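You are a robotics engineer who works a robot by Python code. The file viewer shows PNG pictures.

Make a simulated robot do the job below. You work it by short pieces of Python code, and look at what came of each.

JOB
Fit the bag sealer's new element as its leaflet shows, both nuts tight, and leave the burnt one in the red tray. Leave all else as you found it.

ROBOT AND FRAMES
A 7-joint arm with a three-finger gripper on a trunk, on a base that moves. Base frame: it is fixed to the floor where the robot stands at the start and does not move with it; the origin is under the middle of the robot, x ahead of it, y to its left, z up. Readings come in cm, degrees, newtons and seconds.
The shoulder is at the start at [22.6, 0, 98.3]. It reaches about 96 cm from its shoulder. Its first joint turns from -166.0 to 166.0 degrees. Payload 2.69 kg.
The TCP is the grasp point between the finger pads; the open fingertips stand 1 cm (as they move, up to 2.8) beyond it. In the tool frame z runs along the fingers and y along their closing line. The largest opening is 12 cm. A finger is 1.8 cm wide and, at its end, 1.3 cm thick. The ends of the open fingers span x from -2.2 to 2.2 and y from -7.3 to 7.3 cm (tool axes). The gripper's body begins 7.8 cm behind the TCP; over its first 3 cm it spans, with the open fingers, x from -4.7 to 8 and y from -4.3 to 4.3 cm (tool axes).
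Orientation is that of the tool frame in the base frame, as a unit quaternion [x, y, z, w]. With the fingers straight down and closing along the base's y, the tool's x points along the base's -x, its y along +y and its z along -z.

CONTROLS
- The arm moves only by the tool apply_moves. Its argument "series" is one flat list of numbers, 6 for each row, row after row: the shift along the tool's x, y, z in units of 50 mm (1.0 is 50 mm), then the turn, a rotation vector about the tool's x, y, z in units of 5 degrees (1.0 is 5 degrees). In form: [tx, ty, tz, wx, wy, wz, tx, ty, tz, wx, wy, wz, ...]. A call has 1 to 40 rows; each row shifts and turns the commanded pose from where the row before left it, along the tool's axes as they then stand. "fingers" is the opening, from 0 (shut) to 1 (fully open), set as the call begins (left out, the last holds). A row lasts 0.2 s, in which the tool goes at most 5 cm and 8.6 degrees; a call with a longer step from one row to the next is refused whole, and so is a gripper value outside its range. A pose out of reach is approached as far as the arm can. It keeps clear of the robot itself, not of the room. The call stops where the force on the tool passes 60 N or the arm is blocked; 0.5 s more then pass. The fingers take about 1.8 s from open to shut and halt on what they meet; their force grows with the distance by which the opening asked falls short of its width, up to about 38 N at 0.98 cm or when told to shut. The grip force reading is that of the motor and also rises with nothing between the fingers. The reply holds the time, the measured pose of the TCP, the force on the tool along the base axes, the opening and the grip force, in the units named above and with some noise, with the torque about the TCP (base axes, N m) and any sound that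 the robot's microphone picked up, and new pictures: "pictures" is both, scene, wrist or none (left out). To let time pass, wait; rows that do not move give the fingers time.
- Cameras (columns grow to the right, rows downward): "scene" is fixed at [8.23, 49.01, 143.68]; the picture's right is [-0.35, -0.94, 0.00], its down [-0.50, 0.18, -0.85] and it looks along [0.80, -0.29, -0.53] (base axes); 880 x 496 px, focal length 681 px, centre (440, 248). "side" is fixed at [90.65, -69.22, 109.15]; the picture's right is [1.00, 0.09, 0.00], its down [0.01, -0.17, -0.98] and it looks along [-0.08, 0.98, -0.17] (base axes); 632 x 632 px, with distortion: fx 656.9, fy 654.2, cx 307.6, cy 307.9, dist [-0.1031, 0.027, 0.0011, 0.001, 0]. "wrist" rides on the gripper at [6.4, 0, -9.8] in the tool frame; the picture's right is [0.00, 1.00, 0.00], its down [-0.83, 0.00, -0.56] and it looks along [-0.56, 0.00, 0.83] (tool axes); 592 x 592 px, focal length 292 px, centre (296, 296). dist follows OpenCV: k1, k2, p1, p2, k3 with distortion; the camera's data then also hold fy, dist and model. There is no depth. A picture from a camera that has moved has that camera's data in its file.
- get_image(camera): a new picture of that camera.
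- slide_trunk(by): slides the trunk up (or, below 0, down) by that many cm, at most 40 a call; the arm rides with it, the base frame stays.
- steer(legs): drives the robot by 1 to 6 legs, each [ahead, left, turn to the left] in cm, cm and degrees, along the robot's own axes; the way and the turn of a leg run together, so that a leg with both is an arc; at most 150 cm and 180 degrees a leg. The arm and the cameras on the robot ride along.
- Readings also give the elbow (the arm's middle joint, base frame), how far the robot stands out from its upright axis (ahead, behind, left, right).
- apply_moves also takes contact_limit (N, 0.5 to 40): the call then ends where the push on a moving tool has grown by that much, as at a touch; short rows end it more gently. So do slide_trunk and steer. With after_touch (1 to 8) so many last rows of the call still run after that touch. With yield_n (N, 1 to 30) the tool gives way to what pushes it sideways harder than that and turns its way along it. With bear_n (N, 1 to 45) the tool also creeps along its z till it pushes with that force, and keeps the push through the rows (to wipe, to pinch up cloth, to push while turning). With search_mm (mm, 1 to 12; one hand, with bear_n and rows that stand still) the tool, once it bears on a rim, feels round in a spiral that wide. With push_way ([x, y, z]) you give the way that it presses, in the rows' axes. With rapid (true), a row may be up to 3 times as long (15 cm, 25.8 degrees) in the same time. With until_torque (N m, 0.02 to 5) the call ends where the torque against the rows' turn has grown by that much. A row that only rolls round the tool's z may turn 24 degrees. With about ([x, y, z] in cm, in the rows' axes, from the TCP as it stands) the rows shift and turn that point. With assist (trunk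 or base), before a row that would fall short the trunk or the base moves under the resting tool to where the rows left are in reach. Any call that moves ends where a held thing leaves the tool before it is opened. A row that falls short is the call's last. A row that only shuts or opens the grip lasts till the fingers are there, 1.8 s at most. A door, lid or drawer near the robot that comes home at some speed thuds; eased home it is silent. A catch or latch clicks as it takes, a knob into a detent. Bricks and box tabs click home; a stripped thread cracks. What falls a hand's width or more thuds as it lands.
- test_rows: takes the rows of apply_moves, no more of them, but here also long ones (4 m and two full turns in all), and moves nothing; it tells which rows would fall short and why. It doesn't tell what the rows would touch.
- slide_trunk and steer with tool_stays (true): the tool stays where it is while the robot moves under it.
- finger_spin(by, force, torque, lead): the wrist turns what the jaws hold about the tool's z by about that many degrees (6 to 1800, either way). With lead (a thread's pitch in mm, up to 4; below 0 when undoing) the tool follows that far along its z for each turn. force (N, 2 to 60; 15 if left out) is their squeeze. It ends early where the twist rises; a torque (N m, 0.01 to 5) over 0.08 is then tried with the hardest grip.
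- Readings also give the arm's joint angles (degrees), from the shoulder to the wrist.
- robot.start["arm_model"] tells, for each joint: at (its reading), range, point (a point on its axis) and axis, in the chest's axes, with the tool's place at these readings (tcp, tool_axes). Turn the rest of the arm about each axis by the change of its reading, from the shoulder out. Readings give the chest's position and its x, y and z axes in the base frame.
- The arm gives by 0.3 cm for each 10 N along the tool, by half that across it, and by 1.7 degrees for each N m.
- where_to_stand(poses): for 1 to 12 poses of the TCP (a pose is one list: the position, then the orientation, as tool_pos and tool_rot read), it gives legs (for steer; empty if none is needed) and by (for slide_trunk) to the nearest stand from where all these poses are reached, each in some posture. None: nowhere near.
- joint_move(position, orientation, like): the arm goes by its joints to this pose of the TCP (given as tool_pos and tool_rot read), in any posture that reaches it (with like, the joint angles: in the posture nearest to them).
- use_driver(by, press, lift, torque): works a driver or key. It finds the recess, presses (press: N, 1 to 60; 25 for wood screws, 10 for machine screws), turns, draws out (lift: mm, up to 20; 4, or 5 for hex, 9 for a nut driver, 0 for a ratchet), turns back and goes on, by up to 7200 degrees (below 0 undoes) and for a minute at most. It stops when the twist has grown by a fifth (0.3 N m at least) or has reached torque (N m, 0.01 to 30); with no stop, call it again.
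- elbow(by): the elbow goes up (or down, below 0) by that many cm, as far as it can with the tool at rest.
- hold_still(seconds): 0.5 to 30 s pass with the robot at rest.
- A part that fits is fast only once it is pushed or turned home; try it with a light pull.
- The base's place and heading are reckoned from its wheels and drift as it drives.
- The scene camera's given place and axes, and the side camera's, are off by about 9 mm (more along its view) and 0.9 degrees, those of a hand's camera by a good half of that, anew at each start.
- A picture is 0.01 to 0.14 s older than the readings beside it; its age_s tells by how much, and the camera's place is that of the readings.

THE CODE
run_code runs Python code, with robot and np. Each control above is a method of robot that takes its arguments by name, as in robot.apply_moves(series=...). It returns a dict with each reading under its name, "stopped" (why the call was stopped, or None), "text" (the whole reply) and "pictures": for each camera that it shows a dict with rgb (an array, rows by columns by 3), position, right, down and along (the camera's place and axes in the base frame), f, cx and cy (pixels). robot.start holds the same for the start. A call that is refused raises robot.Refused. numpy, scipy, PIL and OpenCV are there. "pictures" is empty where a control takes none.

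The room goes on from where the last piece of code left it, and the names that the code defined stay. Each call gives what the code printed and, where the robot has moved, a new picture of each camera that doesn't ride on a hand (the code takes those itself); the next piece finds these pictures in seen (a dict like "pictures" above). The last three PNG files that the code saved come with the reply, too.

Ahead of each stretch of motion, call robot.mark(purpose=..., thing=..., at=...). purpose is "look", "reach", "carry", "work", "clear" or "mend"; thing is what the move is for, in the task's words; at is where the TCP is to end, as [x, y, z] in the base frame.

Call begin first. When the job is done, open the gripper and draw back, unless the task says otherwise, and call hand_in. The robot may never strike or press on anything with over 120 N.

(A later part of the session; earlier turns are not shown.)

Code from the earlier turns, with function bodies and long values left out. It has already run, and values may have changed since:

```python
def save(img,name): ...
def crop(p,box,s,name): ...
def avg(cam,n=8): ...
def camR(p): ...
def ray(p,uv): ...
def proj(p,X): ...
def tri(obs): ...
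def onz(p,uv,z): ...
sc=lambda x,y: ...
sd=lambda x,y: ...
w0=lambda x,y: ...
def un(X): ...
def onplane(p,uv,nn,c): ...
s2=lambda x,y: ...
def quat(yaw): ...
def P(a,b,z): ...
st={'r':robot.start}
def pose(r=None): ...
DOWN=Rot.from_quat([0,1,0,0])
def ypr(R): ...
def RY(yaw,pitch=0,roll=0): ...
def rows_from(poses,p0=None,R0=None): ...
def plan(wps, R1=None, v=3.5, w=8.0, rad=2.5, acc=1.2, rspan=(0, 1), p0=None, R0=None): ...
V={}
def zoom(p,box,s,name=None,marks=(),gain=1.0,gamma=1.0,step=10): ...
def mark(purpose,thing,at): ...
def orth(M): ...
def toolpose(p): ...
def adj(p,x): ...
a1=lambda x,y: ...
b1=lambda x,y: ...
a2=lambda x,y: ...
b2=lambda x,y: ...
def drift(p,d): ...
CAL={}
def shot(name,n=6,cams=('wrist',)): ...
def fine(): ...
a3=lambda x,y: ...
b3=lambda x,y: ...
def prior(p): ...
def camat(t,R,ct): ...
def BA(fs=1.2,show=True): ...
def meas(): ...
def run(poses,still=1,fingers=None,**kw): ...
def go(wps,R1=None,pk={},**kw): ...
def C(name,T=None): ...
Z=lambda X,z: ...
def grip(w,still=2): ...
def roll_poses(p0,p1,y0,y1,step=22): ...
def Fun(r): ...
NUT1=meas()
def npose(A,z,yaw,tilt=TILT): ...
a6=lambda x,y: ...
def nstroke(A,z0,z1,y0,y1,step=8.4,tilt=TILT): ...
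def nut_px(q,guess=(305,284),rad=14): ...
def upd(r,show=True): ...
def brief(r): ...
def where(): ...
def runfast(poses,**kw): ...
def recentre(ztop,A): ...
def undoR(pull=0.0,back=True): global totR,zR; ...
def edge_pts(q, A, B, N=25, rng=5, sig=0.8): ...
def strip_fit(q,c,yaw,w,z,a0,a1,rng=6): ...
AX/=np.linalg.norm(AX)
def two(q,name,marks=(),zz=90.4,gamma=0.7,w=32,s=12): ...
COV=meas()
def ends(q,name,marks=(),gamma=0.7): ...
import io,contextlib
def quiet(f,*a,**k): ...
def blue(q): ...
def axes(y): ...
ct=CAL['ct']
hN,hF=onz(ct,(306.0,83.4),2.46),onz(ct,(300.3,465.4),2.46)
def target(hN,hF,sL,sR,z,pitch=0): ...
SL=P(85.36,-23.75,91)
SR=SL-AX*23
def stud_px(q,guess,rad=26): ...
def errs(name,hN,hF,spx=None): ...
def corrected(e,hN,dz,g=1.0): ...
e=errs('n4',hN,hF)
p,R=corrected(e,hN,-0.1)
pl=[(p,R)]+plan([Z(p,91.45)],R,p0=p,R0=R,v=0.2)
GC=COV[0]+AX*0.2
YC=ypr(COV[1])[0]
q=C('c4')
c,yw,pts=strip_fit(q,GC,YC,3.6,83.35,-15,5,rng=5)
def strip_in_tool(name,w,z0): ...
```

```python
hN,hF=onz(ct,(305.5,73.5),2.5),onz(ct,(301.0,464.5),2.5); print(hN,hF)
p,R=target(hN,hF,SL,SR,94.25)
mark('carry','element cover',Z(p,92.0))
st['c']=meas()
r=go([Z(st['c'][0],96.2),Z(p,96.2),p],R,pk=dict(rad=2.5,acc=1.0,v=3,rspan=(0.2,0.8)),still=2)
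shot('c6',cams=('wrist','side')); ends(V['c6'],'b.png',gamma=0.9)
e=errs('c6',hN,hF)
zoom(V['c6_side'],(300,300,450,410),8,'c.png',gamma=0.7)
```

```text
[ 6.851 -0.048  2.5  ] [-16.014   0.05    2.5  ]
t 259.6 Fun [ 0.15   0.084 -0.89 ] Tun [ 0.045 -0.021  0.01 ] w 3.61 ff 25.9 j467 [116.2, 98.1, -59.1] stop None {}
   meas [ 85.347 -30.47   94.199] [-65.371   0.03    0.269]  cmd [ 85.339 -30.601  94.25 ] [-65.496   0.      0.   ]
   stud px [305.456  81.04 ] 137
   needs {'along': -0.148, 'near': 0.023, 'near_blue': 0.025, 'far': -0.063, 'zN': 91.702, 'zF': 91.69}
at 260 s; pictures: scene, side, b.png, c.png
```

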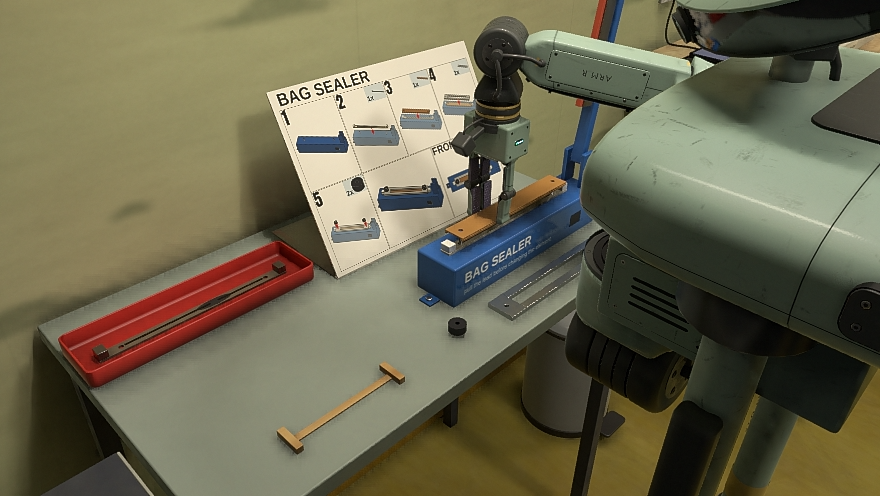

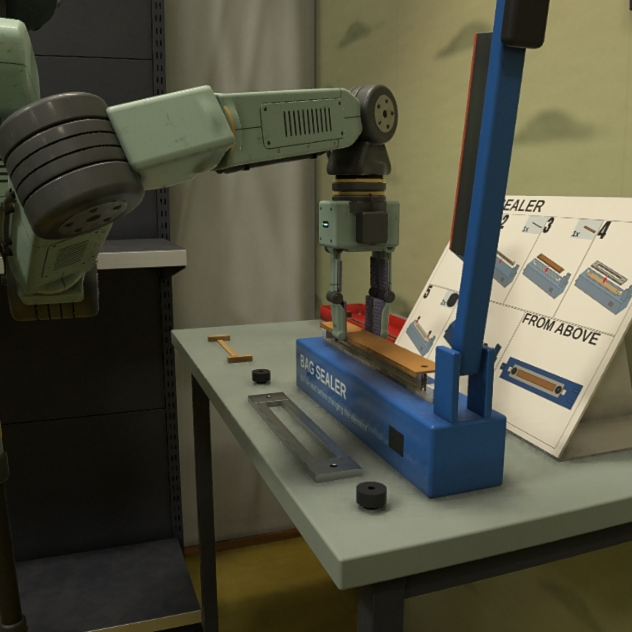

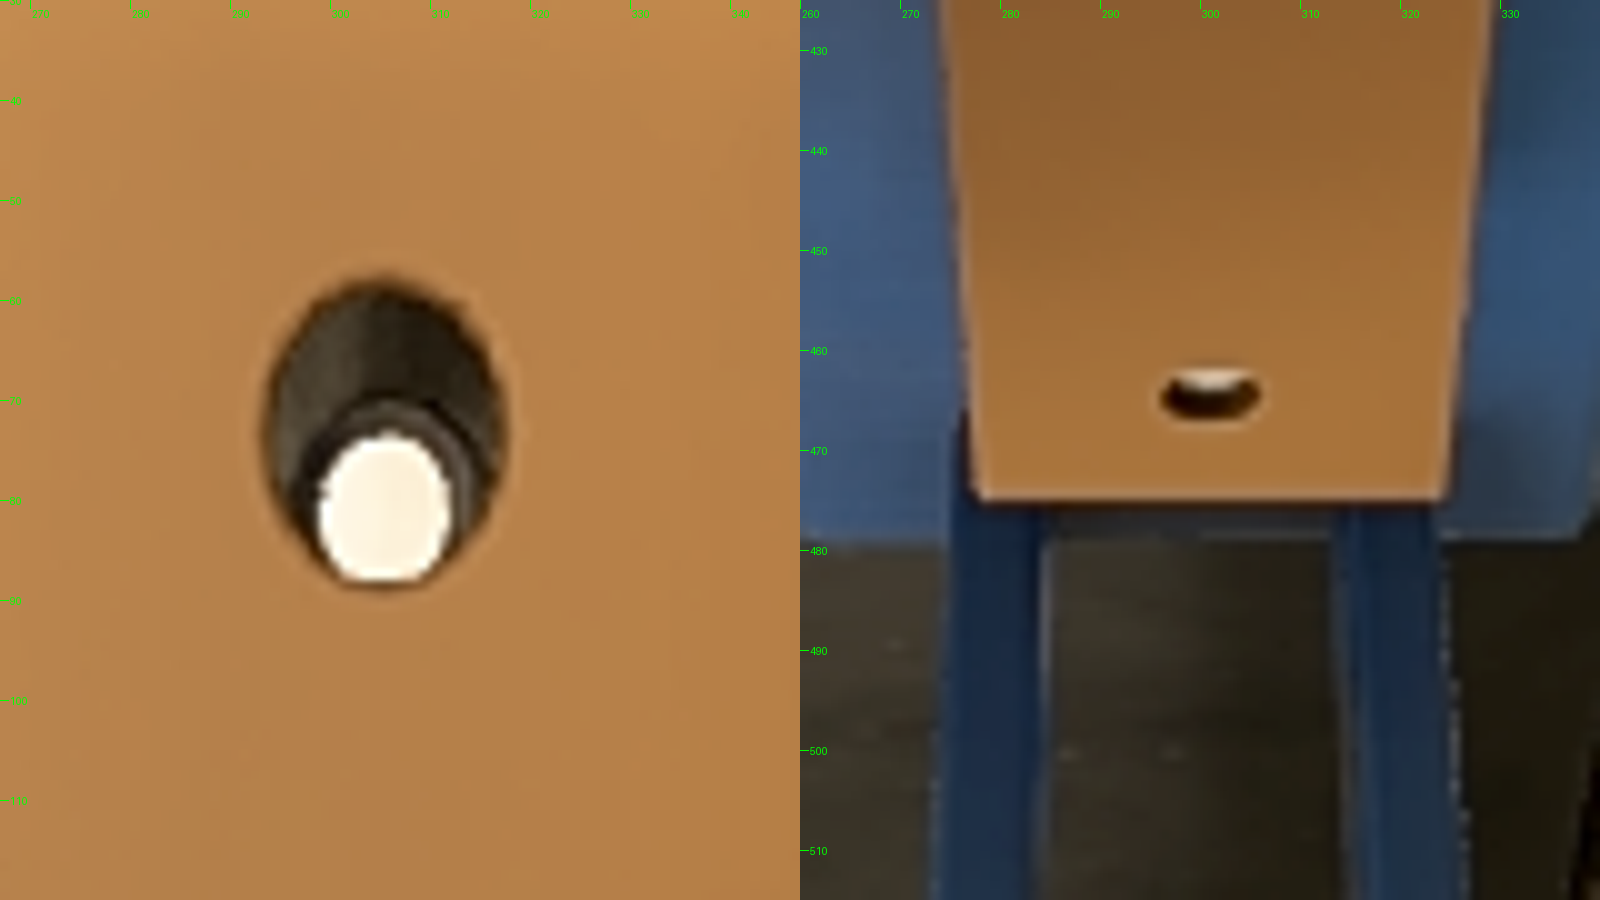

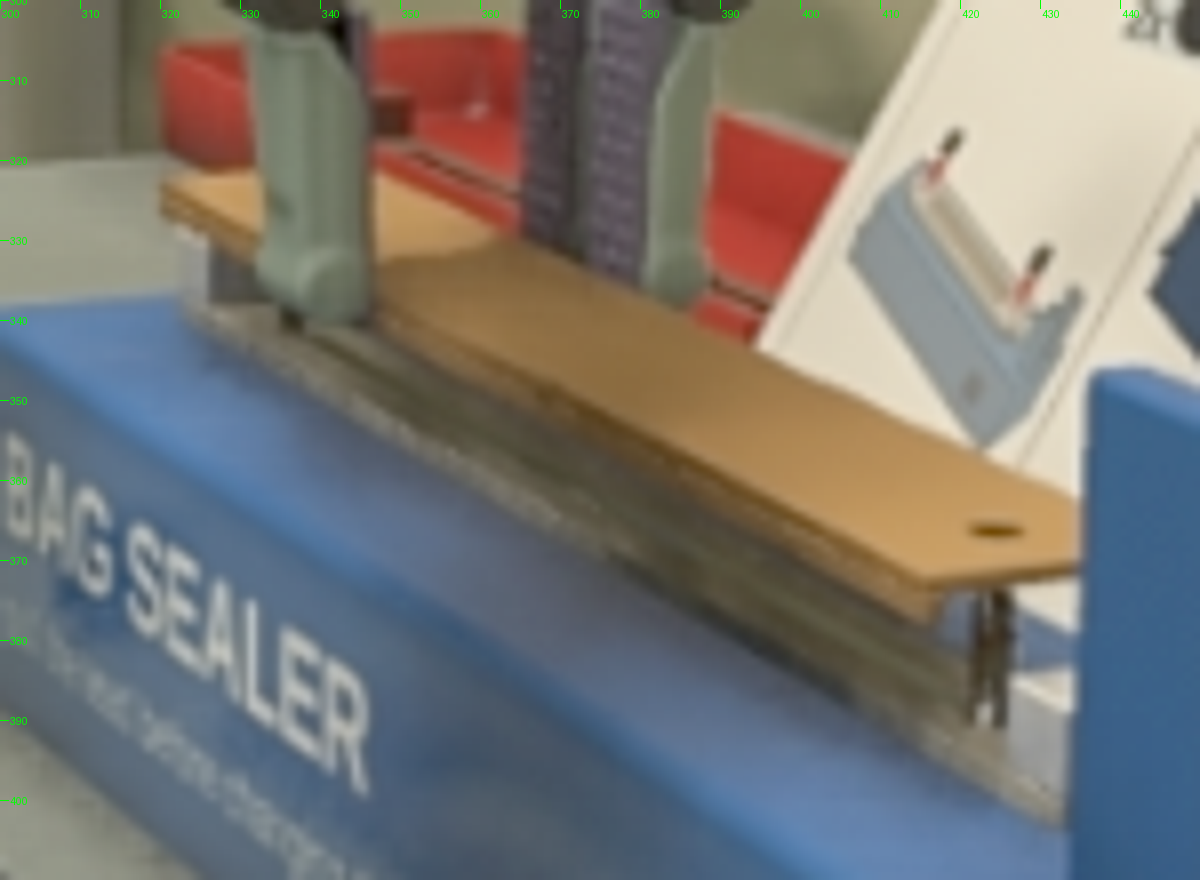

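```python
def okk(e,tol=0.07): return max(abs(e['along']),abs(e['near']),abs(e['far']))<tol
p,R=corrected(e,hN,-0.3)
r=run([(p,R)],still=2)
shot('c7',4); e=errs('c7',hN,hF)
if okk(e):
    p,R=corrected(e,hN,-0.1,g=0.5)
    r=run([(p,R)]+plan([Z(p,91.6)],R,p0=p,R0=R,v=0.2),still=0,contact_limit=5)
shot('c8',cams=('wrist','side')); ends(V['c8'],'b.png',gamma=0.9)
zoom(V['c8_side'],(300,300,450,410),8,'c.png',gamma=0.7)
```

```text
t 260.3 Fun [-0.391  0.415 -0.79 ] Tun [ 0.01  -0.027  0.01 ] w 3.61 ff 26.6 j467 [116.3, 97.9, -59.3] stop None {}
   meas [ 85.342 -30.588  94.007] [-65.334  -0.003   0.259]  cmd [ 85.336 -30.749  93.95 ] [-65.71   0.     0.  ]
   stud px [305.574  74.901] 162
   needs {'along': -0.002, 'near': 0.018, 'near_blue': 0.018, 'far': -0.058, 'zN': 91.507, 'zF': 91.508}
t 263.4 Fun [-0.651  0.967  1.   ] Tun [-0.014  0.018 -0.03 ] w 3.61 ff 26.0 j467 [117.9, 96.5, -58.6] stop stopped in row 13: the force on the tool changed by as much as was asked; the commanded pose now lies on the row's line, as far along as the tool got {}
   meas [ 85.394 -30.546  92.071] [-65.364  -0.04    0.294]  cmd [ 85.394 -30.546  92.071] [-65.364  -0.04    0.294]
at 263 s; pictures: scene, side, b.png, c.png
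```

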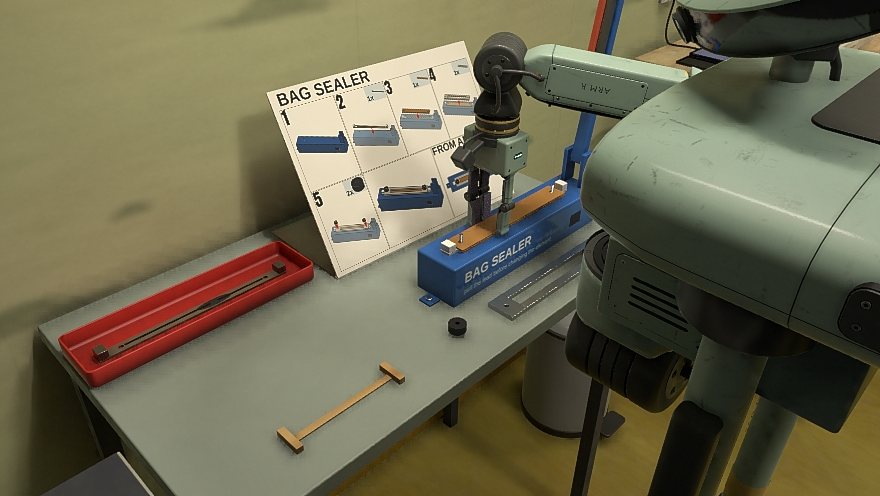

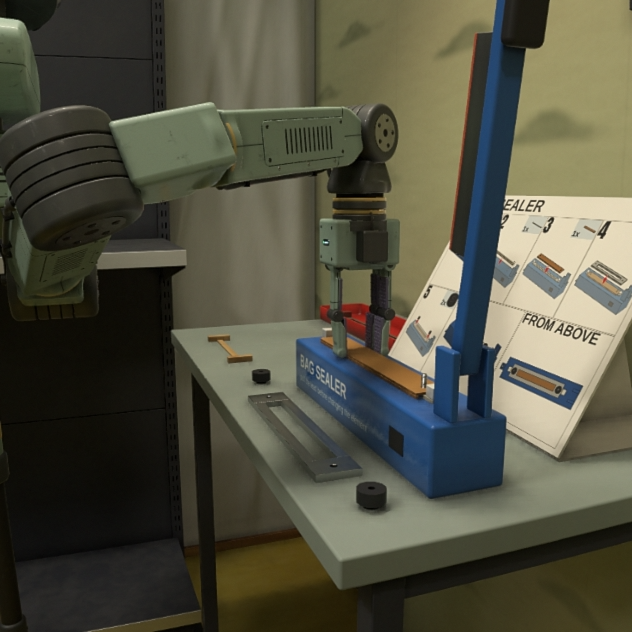

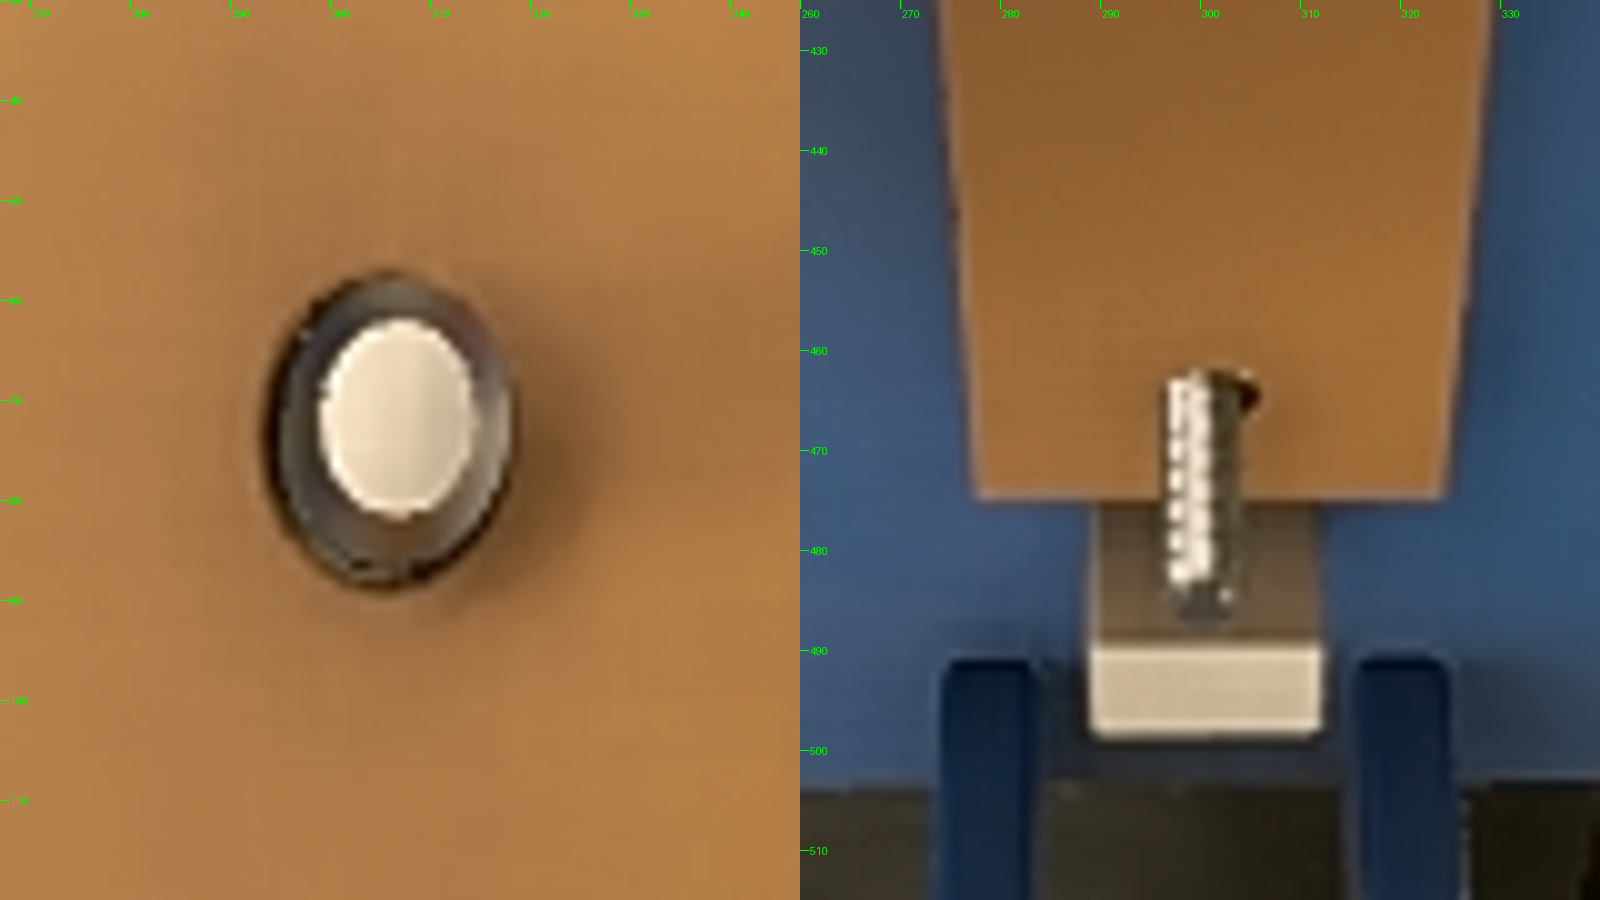

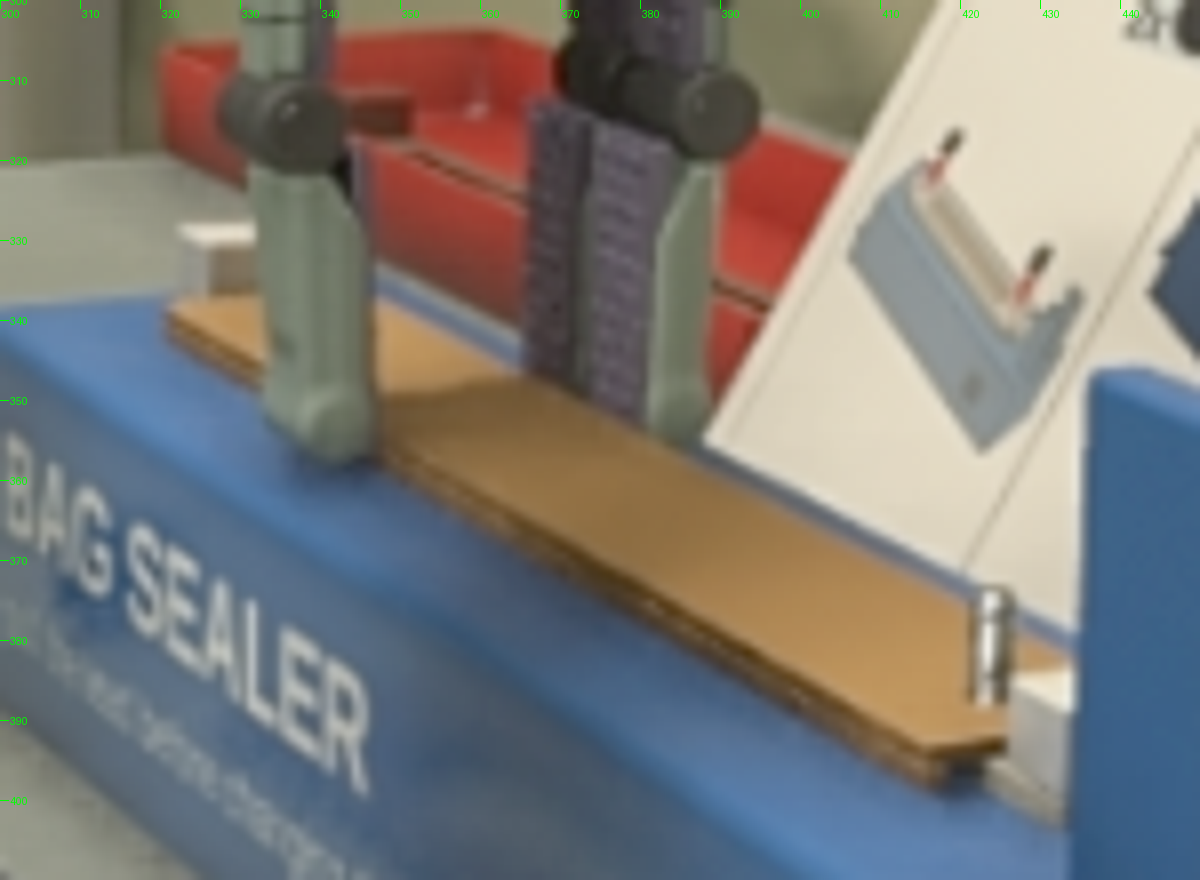

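```python
mark('clear','element cover',Z(st['c'][0],96))
grip(4.4,still=1)
GF=P(75.7,-30.9,0)
mark('reach','clamp frame',Z(GF,84.9))
r=go([Z(st['c'][0],96.5),Z(GF,96),Z(GF,86.8)],RY(-65.45),fingers=5.7/12,pk=dict(rad=2.5))
shot('f3',cams=('wrist','side')); q=C('f3')
c,yw,pts=strip_fit(q,GF,-65.4,4.8,82.83,-15,5,rng=6); print(un(c),yw)
zoom(q,(150,0,450,592),2,'a.png',gamma=0.9,marks=[pts],step=50)
if abs(un(c)[0]-75.7)<0.25 and abs(yw+65.4)<0.6:
    st['c']=prior(V['f3'])
    r=go([Z(c,84.88)],RY(yw-0.1),pk=dict(v=0.4,acc=0.2),still=0,contact_limit=3)
    r=grip(3.7,still=3)
    shot('f4',cams=('wrist','side')); ends(V['f4'],'b.png',gamma=0.9); strip_in_tool('f4',4.8,2.1); strip_in_tool('f2',4.8,2.1)
```

```text
t 264.0 Fun [-0.223  0.303  0.53 ] Tun [ 0.004  0.009 -0.03 ] w 4.45 ff 0.0 j467 [117.8, 96.5, -58.7] stop None {}
   meas [ 85.267 -30.634  92.118] [-65.355  -0.01    0.248]  cmd [ 85.394 -30.546  92.071] [-65.364  -0.04    0.294]
t 266.4 Fun [-0.303 -0.41  -0.7  ] Tun [ 0.009 -0.004 -0.01 ] w 5.73 ff 0.1 j467 [135.7, 95.3, -58.3] stop None {}
   meas [ 75.451 -30.973  86.755] [-65.435   0.246   0.155]  cmd [ 75.7 -30.9  86.8] [-65.45   0.     0.  ]
   edge -2.299 0.27 mad 0.006
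   edge 2.324 0.07 mad 0.015
[ 75.712 -30.9    82.83 ] -65.57057661070473
t 268.1 Fun [-0.212 -0.453  0.2  ] Tun [-0.001  0.022 -0.01 ] w 5.73 ff 0.0 j467 [136.0, 94.0, -57.4] stop None {}
   meas [ 75.976 -30.936  84.928] [-65.756   0.031  -0.151]  cmd [ 75.712 -30.9    84.88 ] [-65.671   0.      0.   ]
t 269.5 Fun [-0.471 -0.111  0.32 ] Tun [0.07  0.078 0.   ] w 4.82 ff 38.1 j467 [136.0, 94.0, -57.4] stop None {}
   meas [ 75.972 -30.94   84.938] [-65.769   0.034  -0.153]  cmd [ 75.712 -30.9    84.88 ] [-65.671   0.      0.   ]
   edge -2.328 0.28 mad 0.006
   edge 2.29 0.12 mad 0.014
 [ 0.    -0.019 -2.1  ] -0.19932890936500733
   edge -2.378 0.25 mad 0.006
   edge 2.359 0.08 mad 0.012
 [ 0.    -0.009 -2.1  ] -0.16365820011837662
at 270 s; pictures: scene, side, a.png, b.png
```

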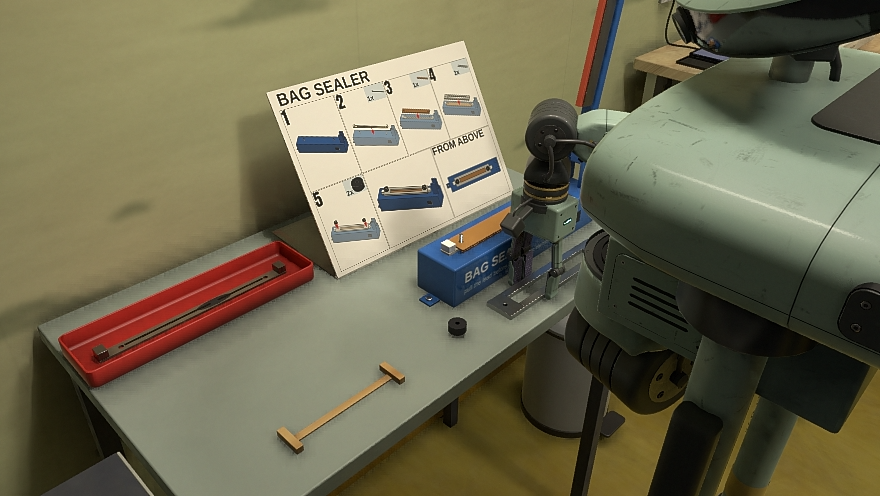

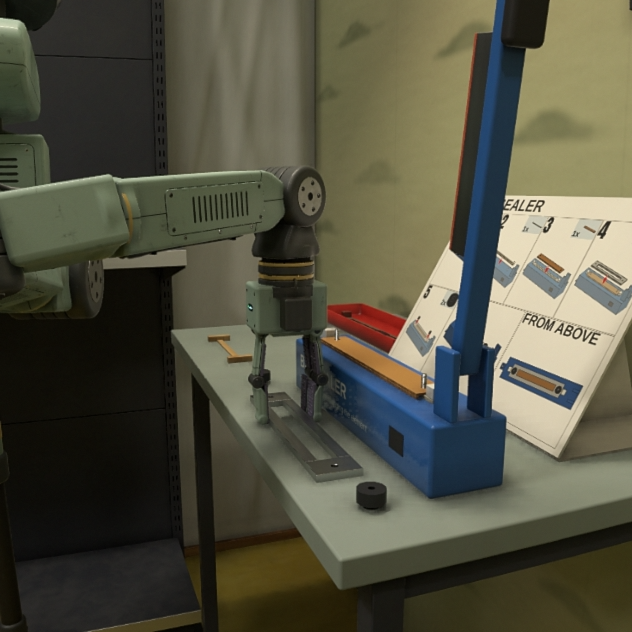

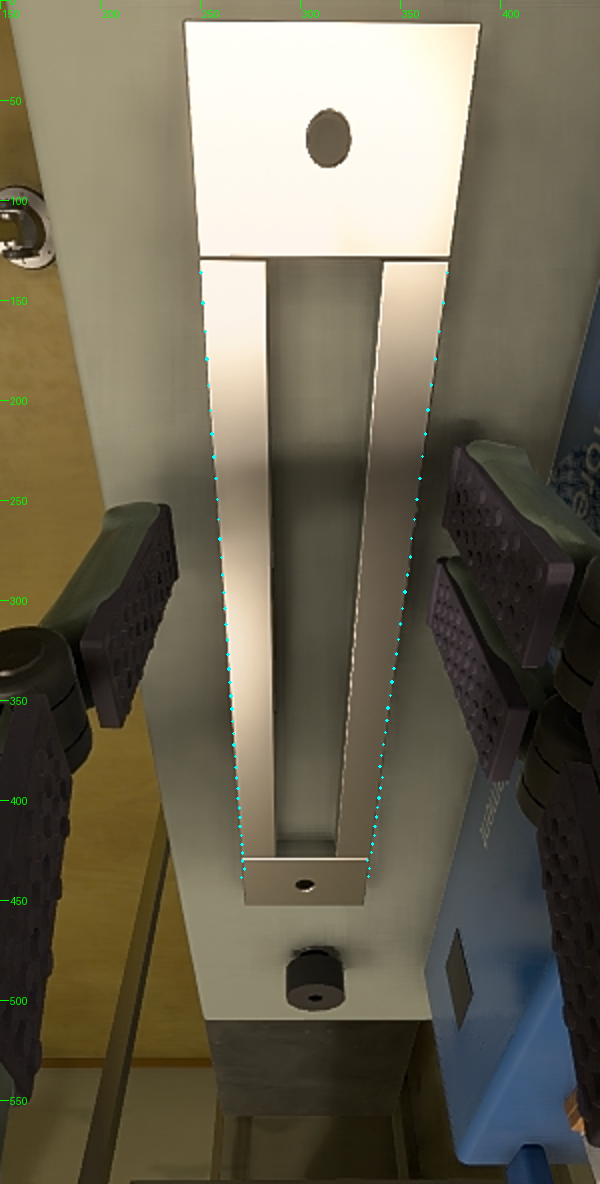

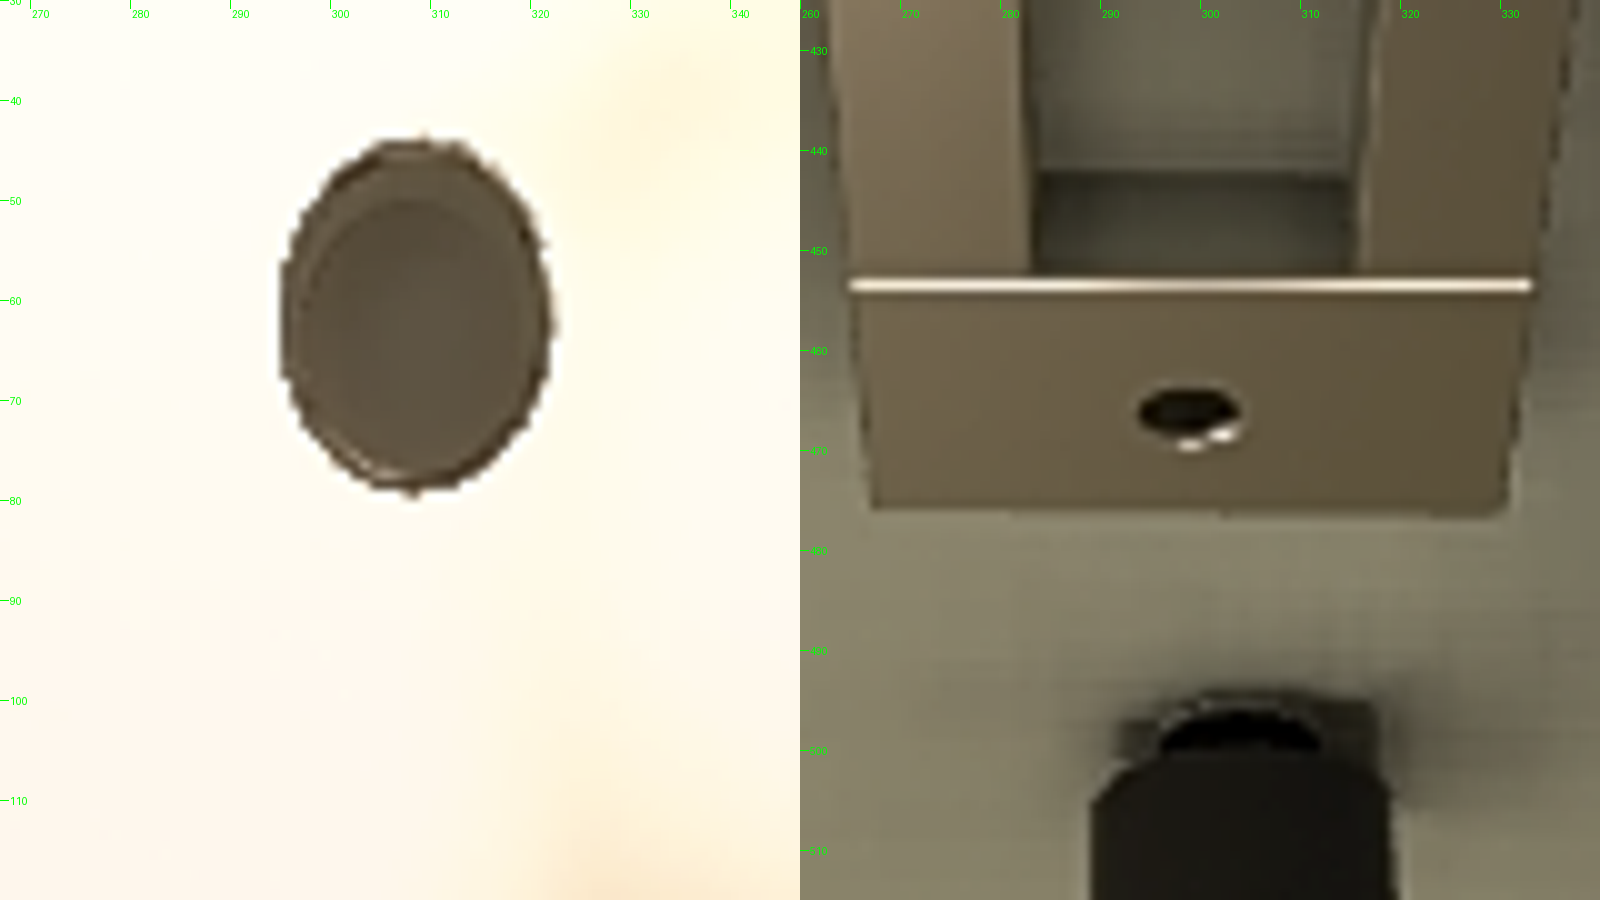

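```python
hN,hF=onz(ct,(308.6,61.6),2.28),onz(ct,(298.8,466.5),2.28); print(hN,hF)
p,R=target(hN,hF,SL,SR,94.7)
mark('carry','clamp frame',Z(p,92.6))
st['c']=meas()
r=go([Z(st['c'][0],96.6),Z(p,96.6),p],R,pk=dict(rad=2.5,acc=0.9,v=2.7,rspan=(0.2,0.8)),still=2)
shot('f5',cams=('wrist','side')); ends(V['f5'],'b.png',gamma=0.9)
zoom(V['f5_side'],(300,300,450,410),8,'c.png',gamma=0.7)
e=errs('f5',hN,hF)
```

```text
[7.111 0.031 2.28 ] [-15.853  -0.114   2.28 ]
t 272.2 Fun [ 0.26   0.485 -1.7  ] Tun [ 0.045 -0.021  0.   ] w 4.82 ff 37.9 j467 [115.2, 99.0, -60.3] stop None {}
   meas [ 85.324 -30.855  94.729] [-64.796   0.145  -0.045]  cmd [ 85.333 -30.861  94.7  ] [-64.889   0.      0.   ]
   stud px [307.373  69.232] 142
   needs {'along': -0.062, 'near': 0.012, 'near_blue': 0.012, 'far': -0.052, 'zN': 92.467, 'zF': 92.409}
at 272 s; pictures: scene, side, b.png, c.png
```

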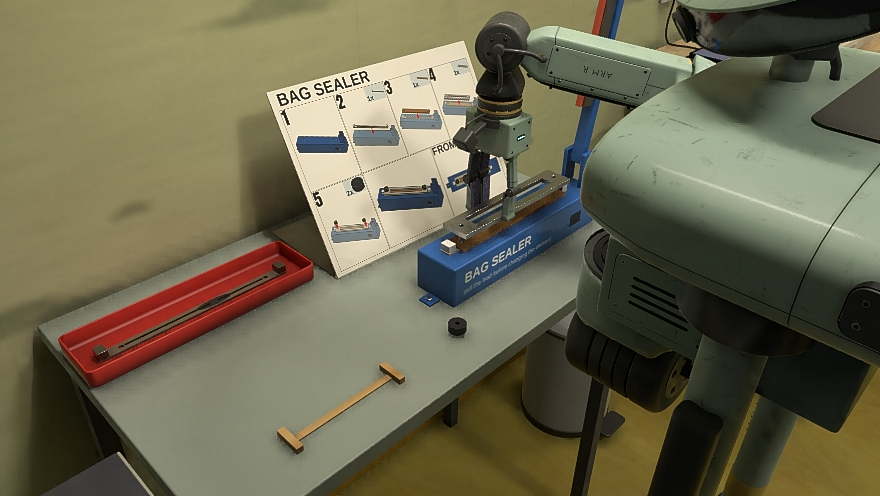

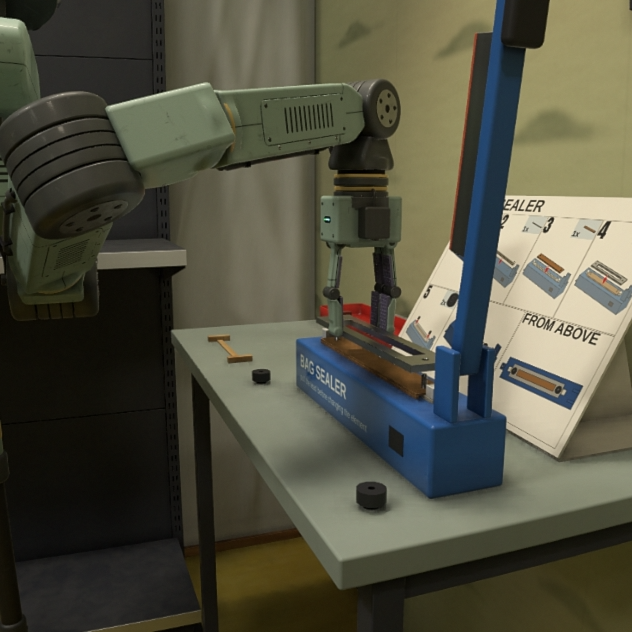

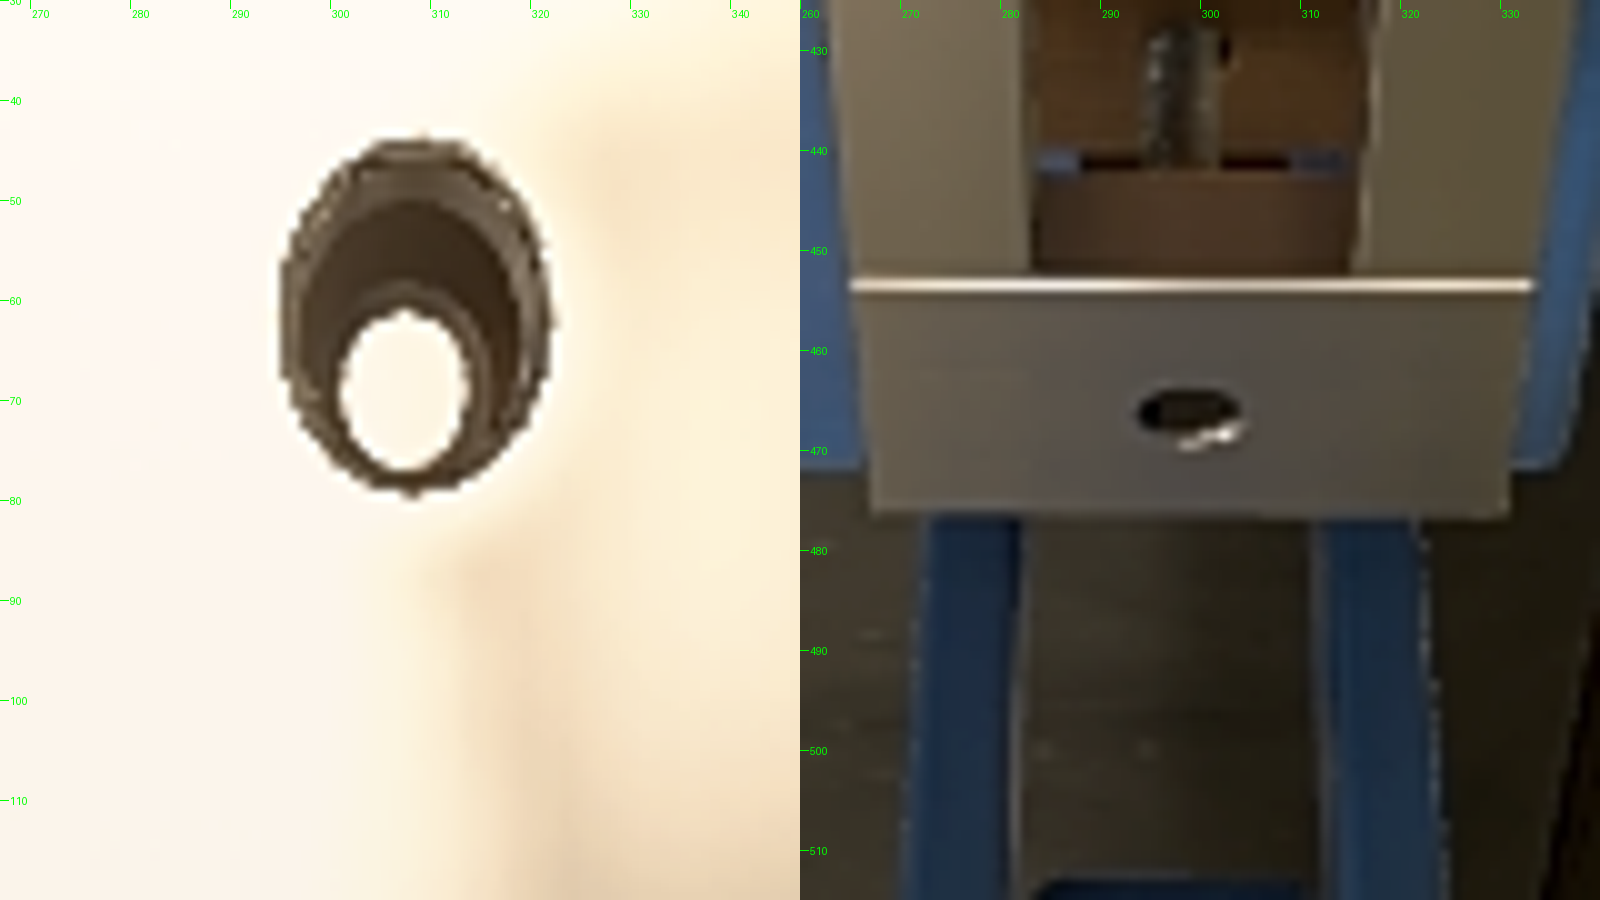

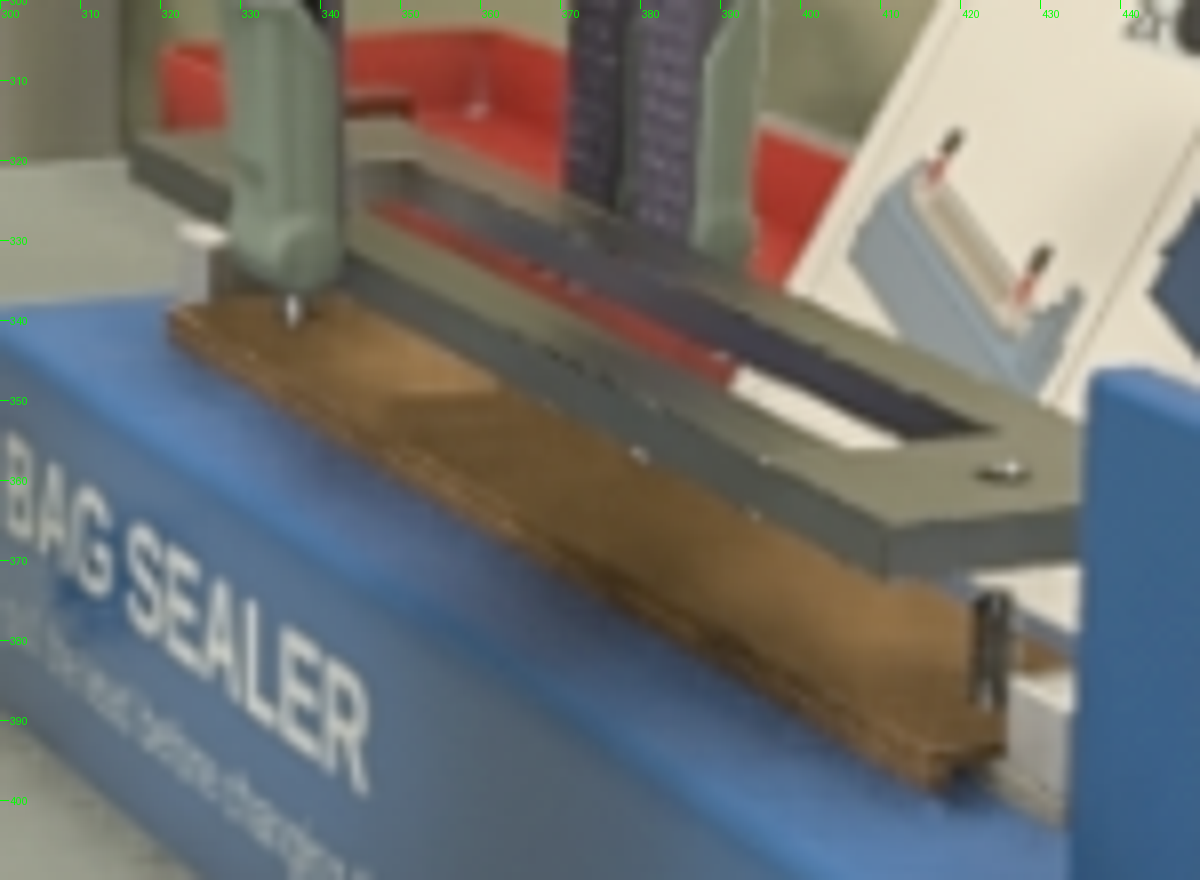

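```python
p,R=corrected(e,hN,-0.25)
r=run([(p,R)]+plan([Z(p,92.2)],R,p0=p,R0=R,v=0.2),still=0,contact_limit=6)
shot('f6',cams=('wrist','side')); ends(V['f6'],'b.png',gamma=0.9)
zoom(V['f6_side'],(300,300,450,410),8,'c.png',gamma=0.7)
```

```text
t 275.3 Fun [ 0.459 -0.435  0.6  ] Tun [ 0.113 -0.042  0.03 ] w 4.82 ff 37.6 j467 [116.8, 97.5, -59.2] stop stopped in row 13: the force on the tool changed by as much as was asked; the commanded pose now lies on the row's line, as far along as the tool got {}
   meas [ 85.334 -30.807  92.565] [-65.3     0.004  -0.341]  cmd [ 85.334 -30.807  92.565] [-65.3     0.004  -0.341]
at 275 s; pictures: scene, side, b.png, c.png
```

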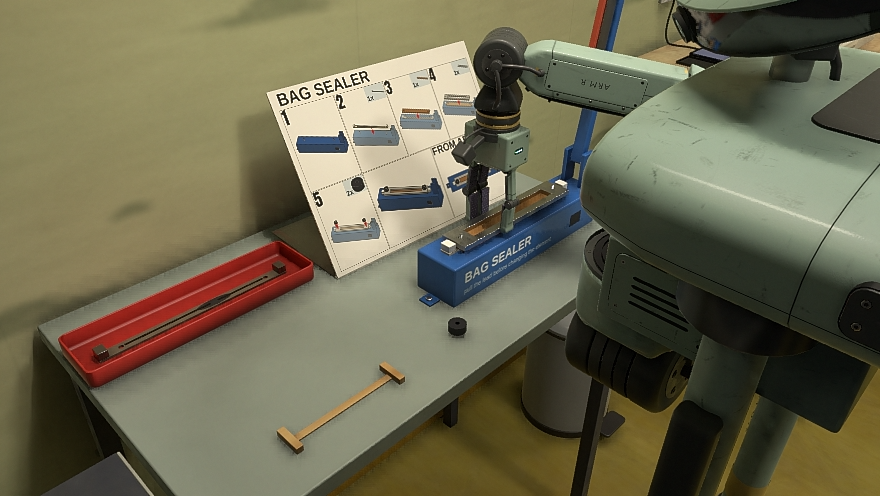

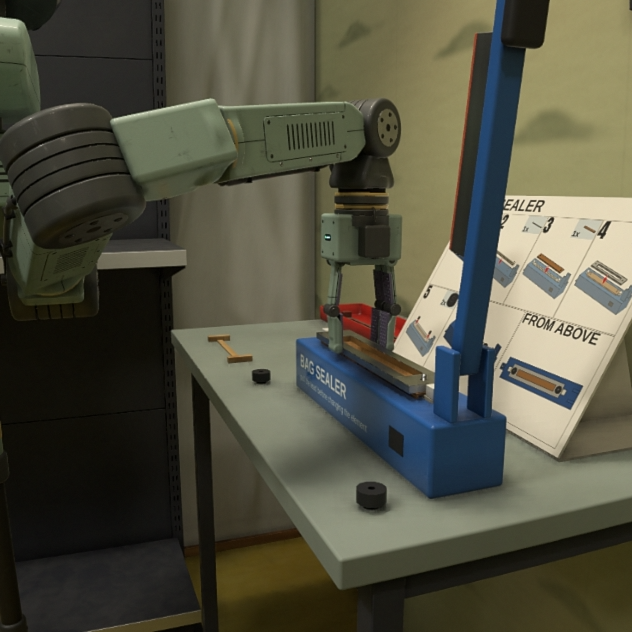

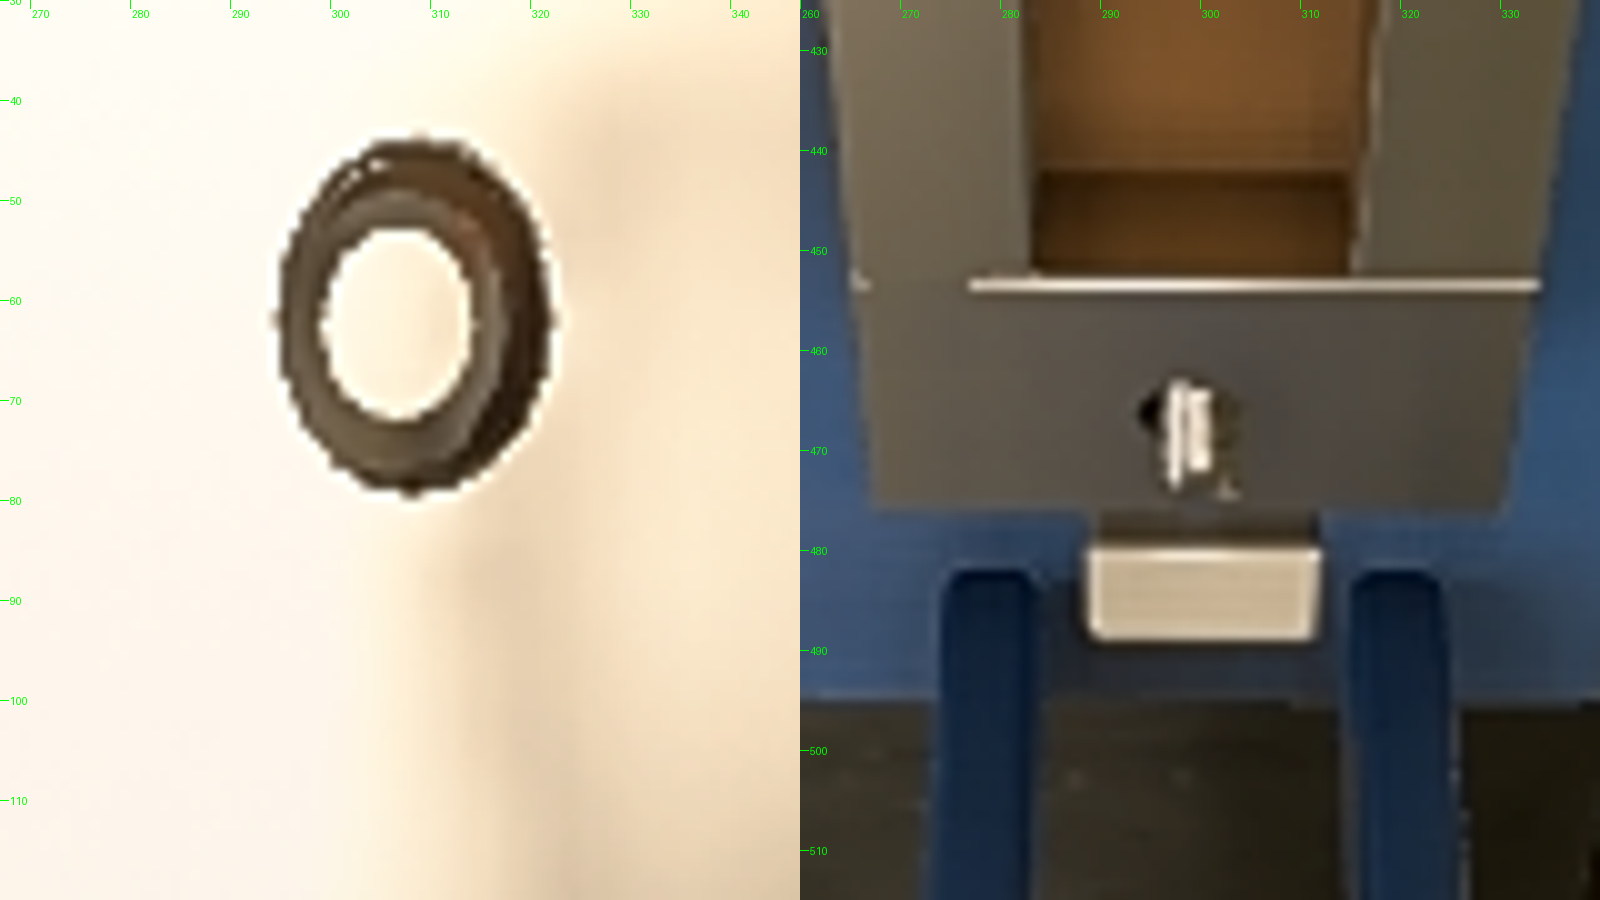

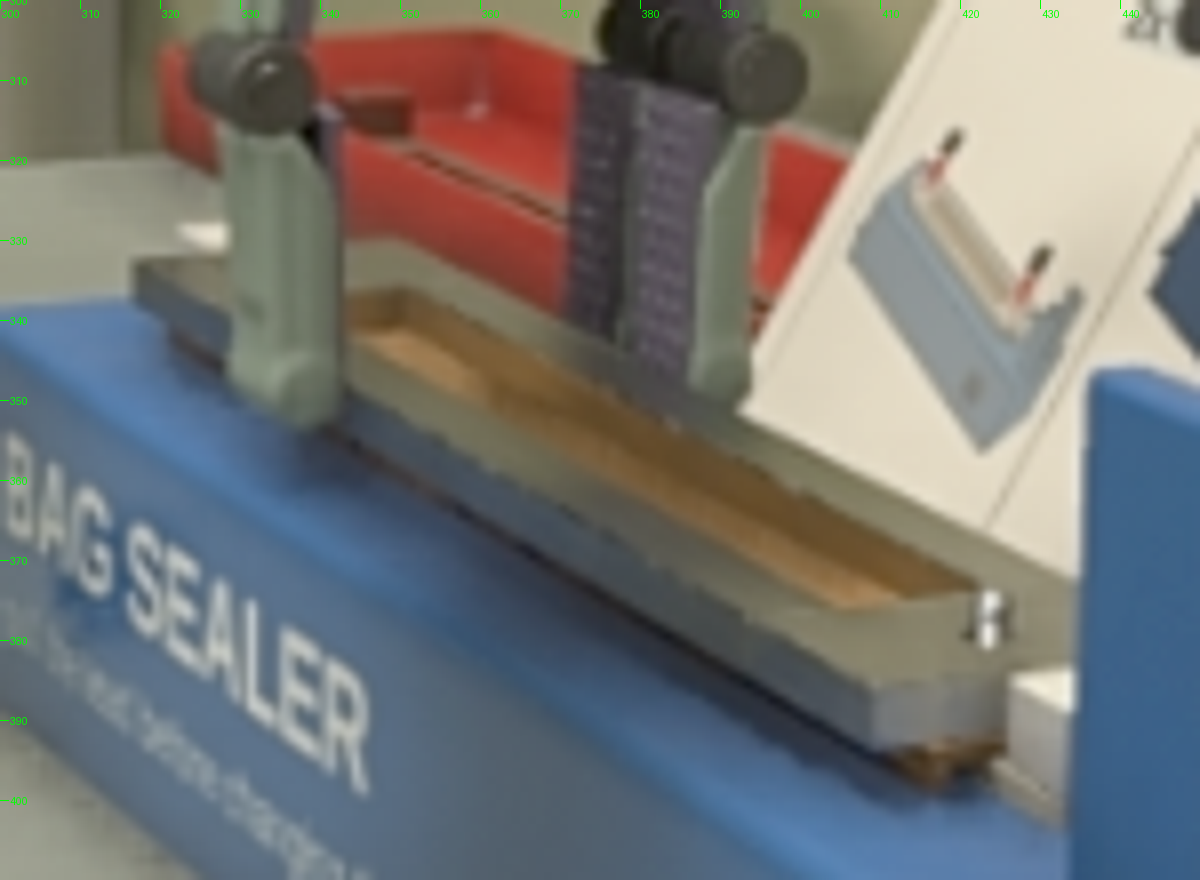

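```python
mark('clear','clamp frame',Z(st['c'][0],96))
grip(5.6,still=1)
shot('f7',4)
A=NUT1[0]
mark('reach','left nut',Z(A,85.3))
r=go([Z(st['c'][0],97),Z(A,96),Z(A,88.2)],RY(-65),pk=dict(rad=2.5))
shot('g',cams=('wrist',)); q=C('g'); px,sz=nut_px(q,proj(q,Z(A,83.8)),10); X=onz(q,px,83.8); print(px,sz,un(X),un(A))
zoom(q,(200,150,400,400),4,'a.png',gamma=0.7,marks=[px])
zoom(V['v3'],(200,0,420,300),4,'b.png',gamma=0.9,marks=[proj(C('v3'),CAL['pts']['screw'])])
```

```text
t 275.9 Fun [-0.104  0.06  -0.1  ] Tun [0.   0.   0.02] w 5.65 ff 0.0 j467 [116.9, 97.6, -59.3] stop None {}
   meas [ 85.336 -30.865  92.63 ] [-65.254   0.005  -0.395]  cmd [ 85.334 -30.807  92.565] [-65.3     0.004  -0.341]
t 278.5 Fun [-0.387 -0.592  0.5  ] Tun [-0.004 -0.009 -0.02 ] w 5.65 ff 0.0 j467 [141.8, 89.9, -26.9] stop None {}
   meas [ 77.477 -14.588  88.009] [-64.895  -0.129   0.092]  cmd [ 77.396 -14.569  88.2  ] [-65.   0.   0.]
[303.084 255.786] [12.073 13.574] [ 77.493 -14.589  83.8  ] [ 77.396 -14.569  85.394]
at 278 s; pictures: scene, side, a.png, b.png
```

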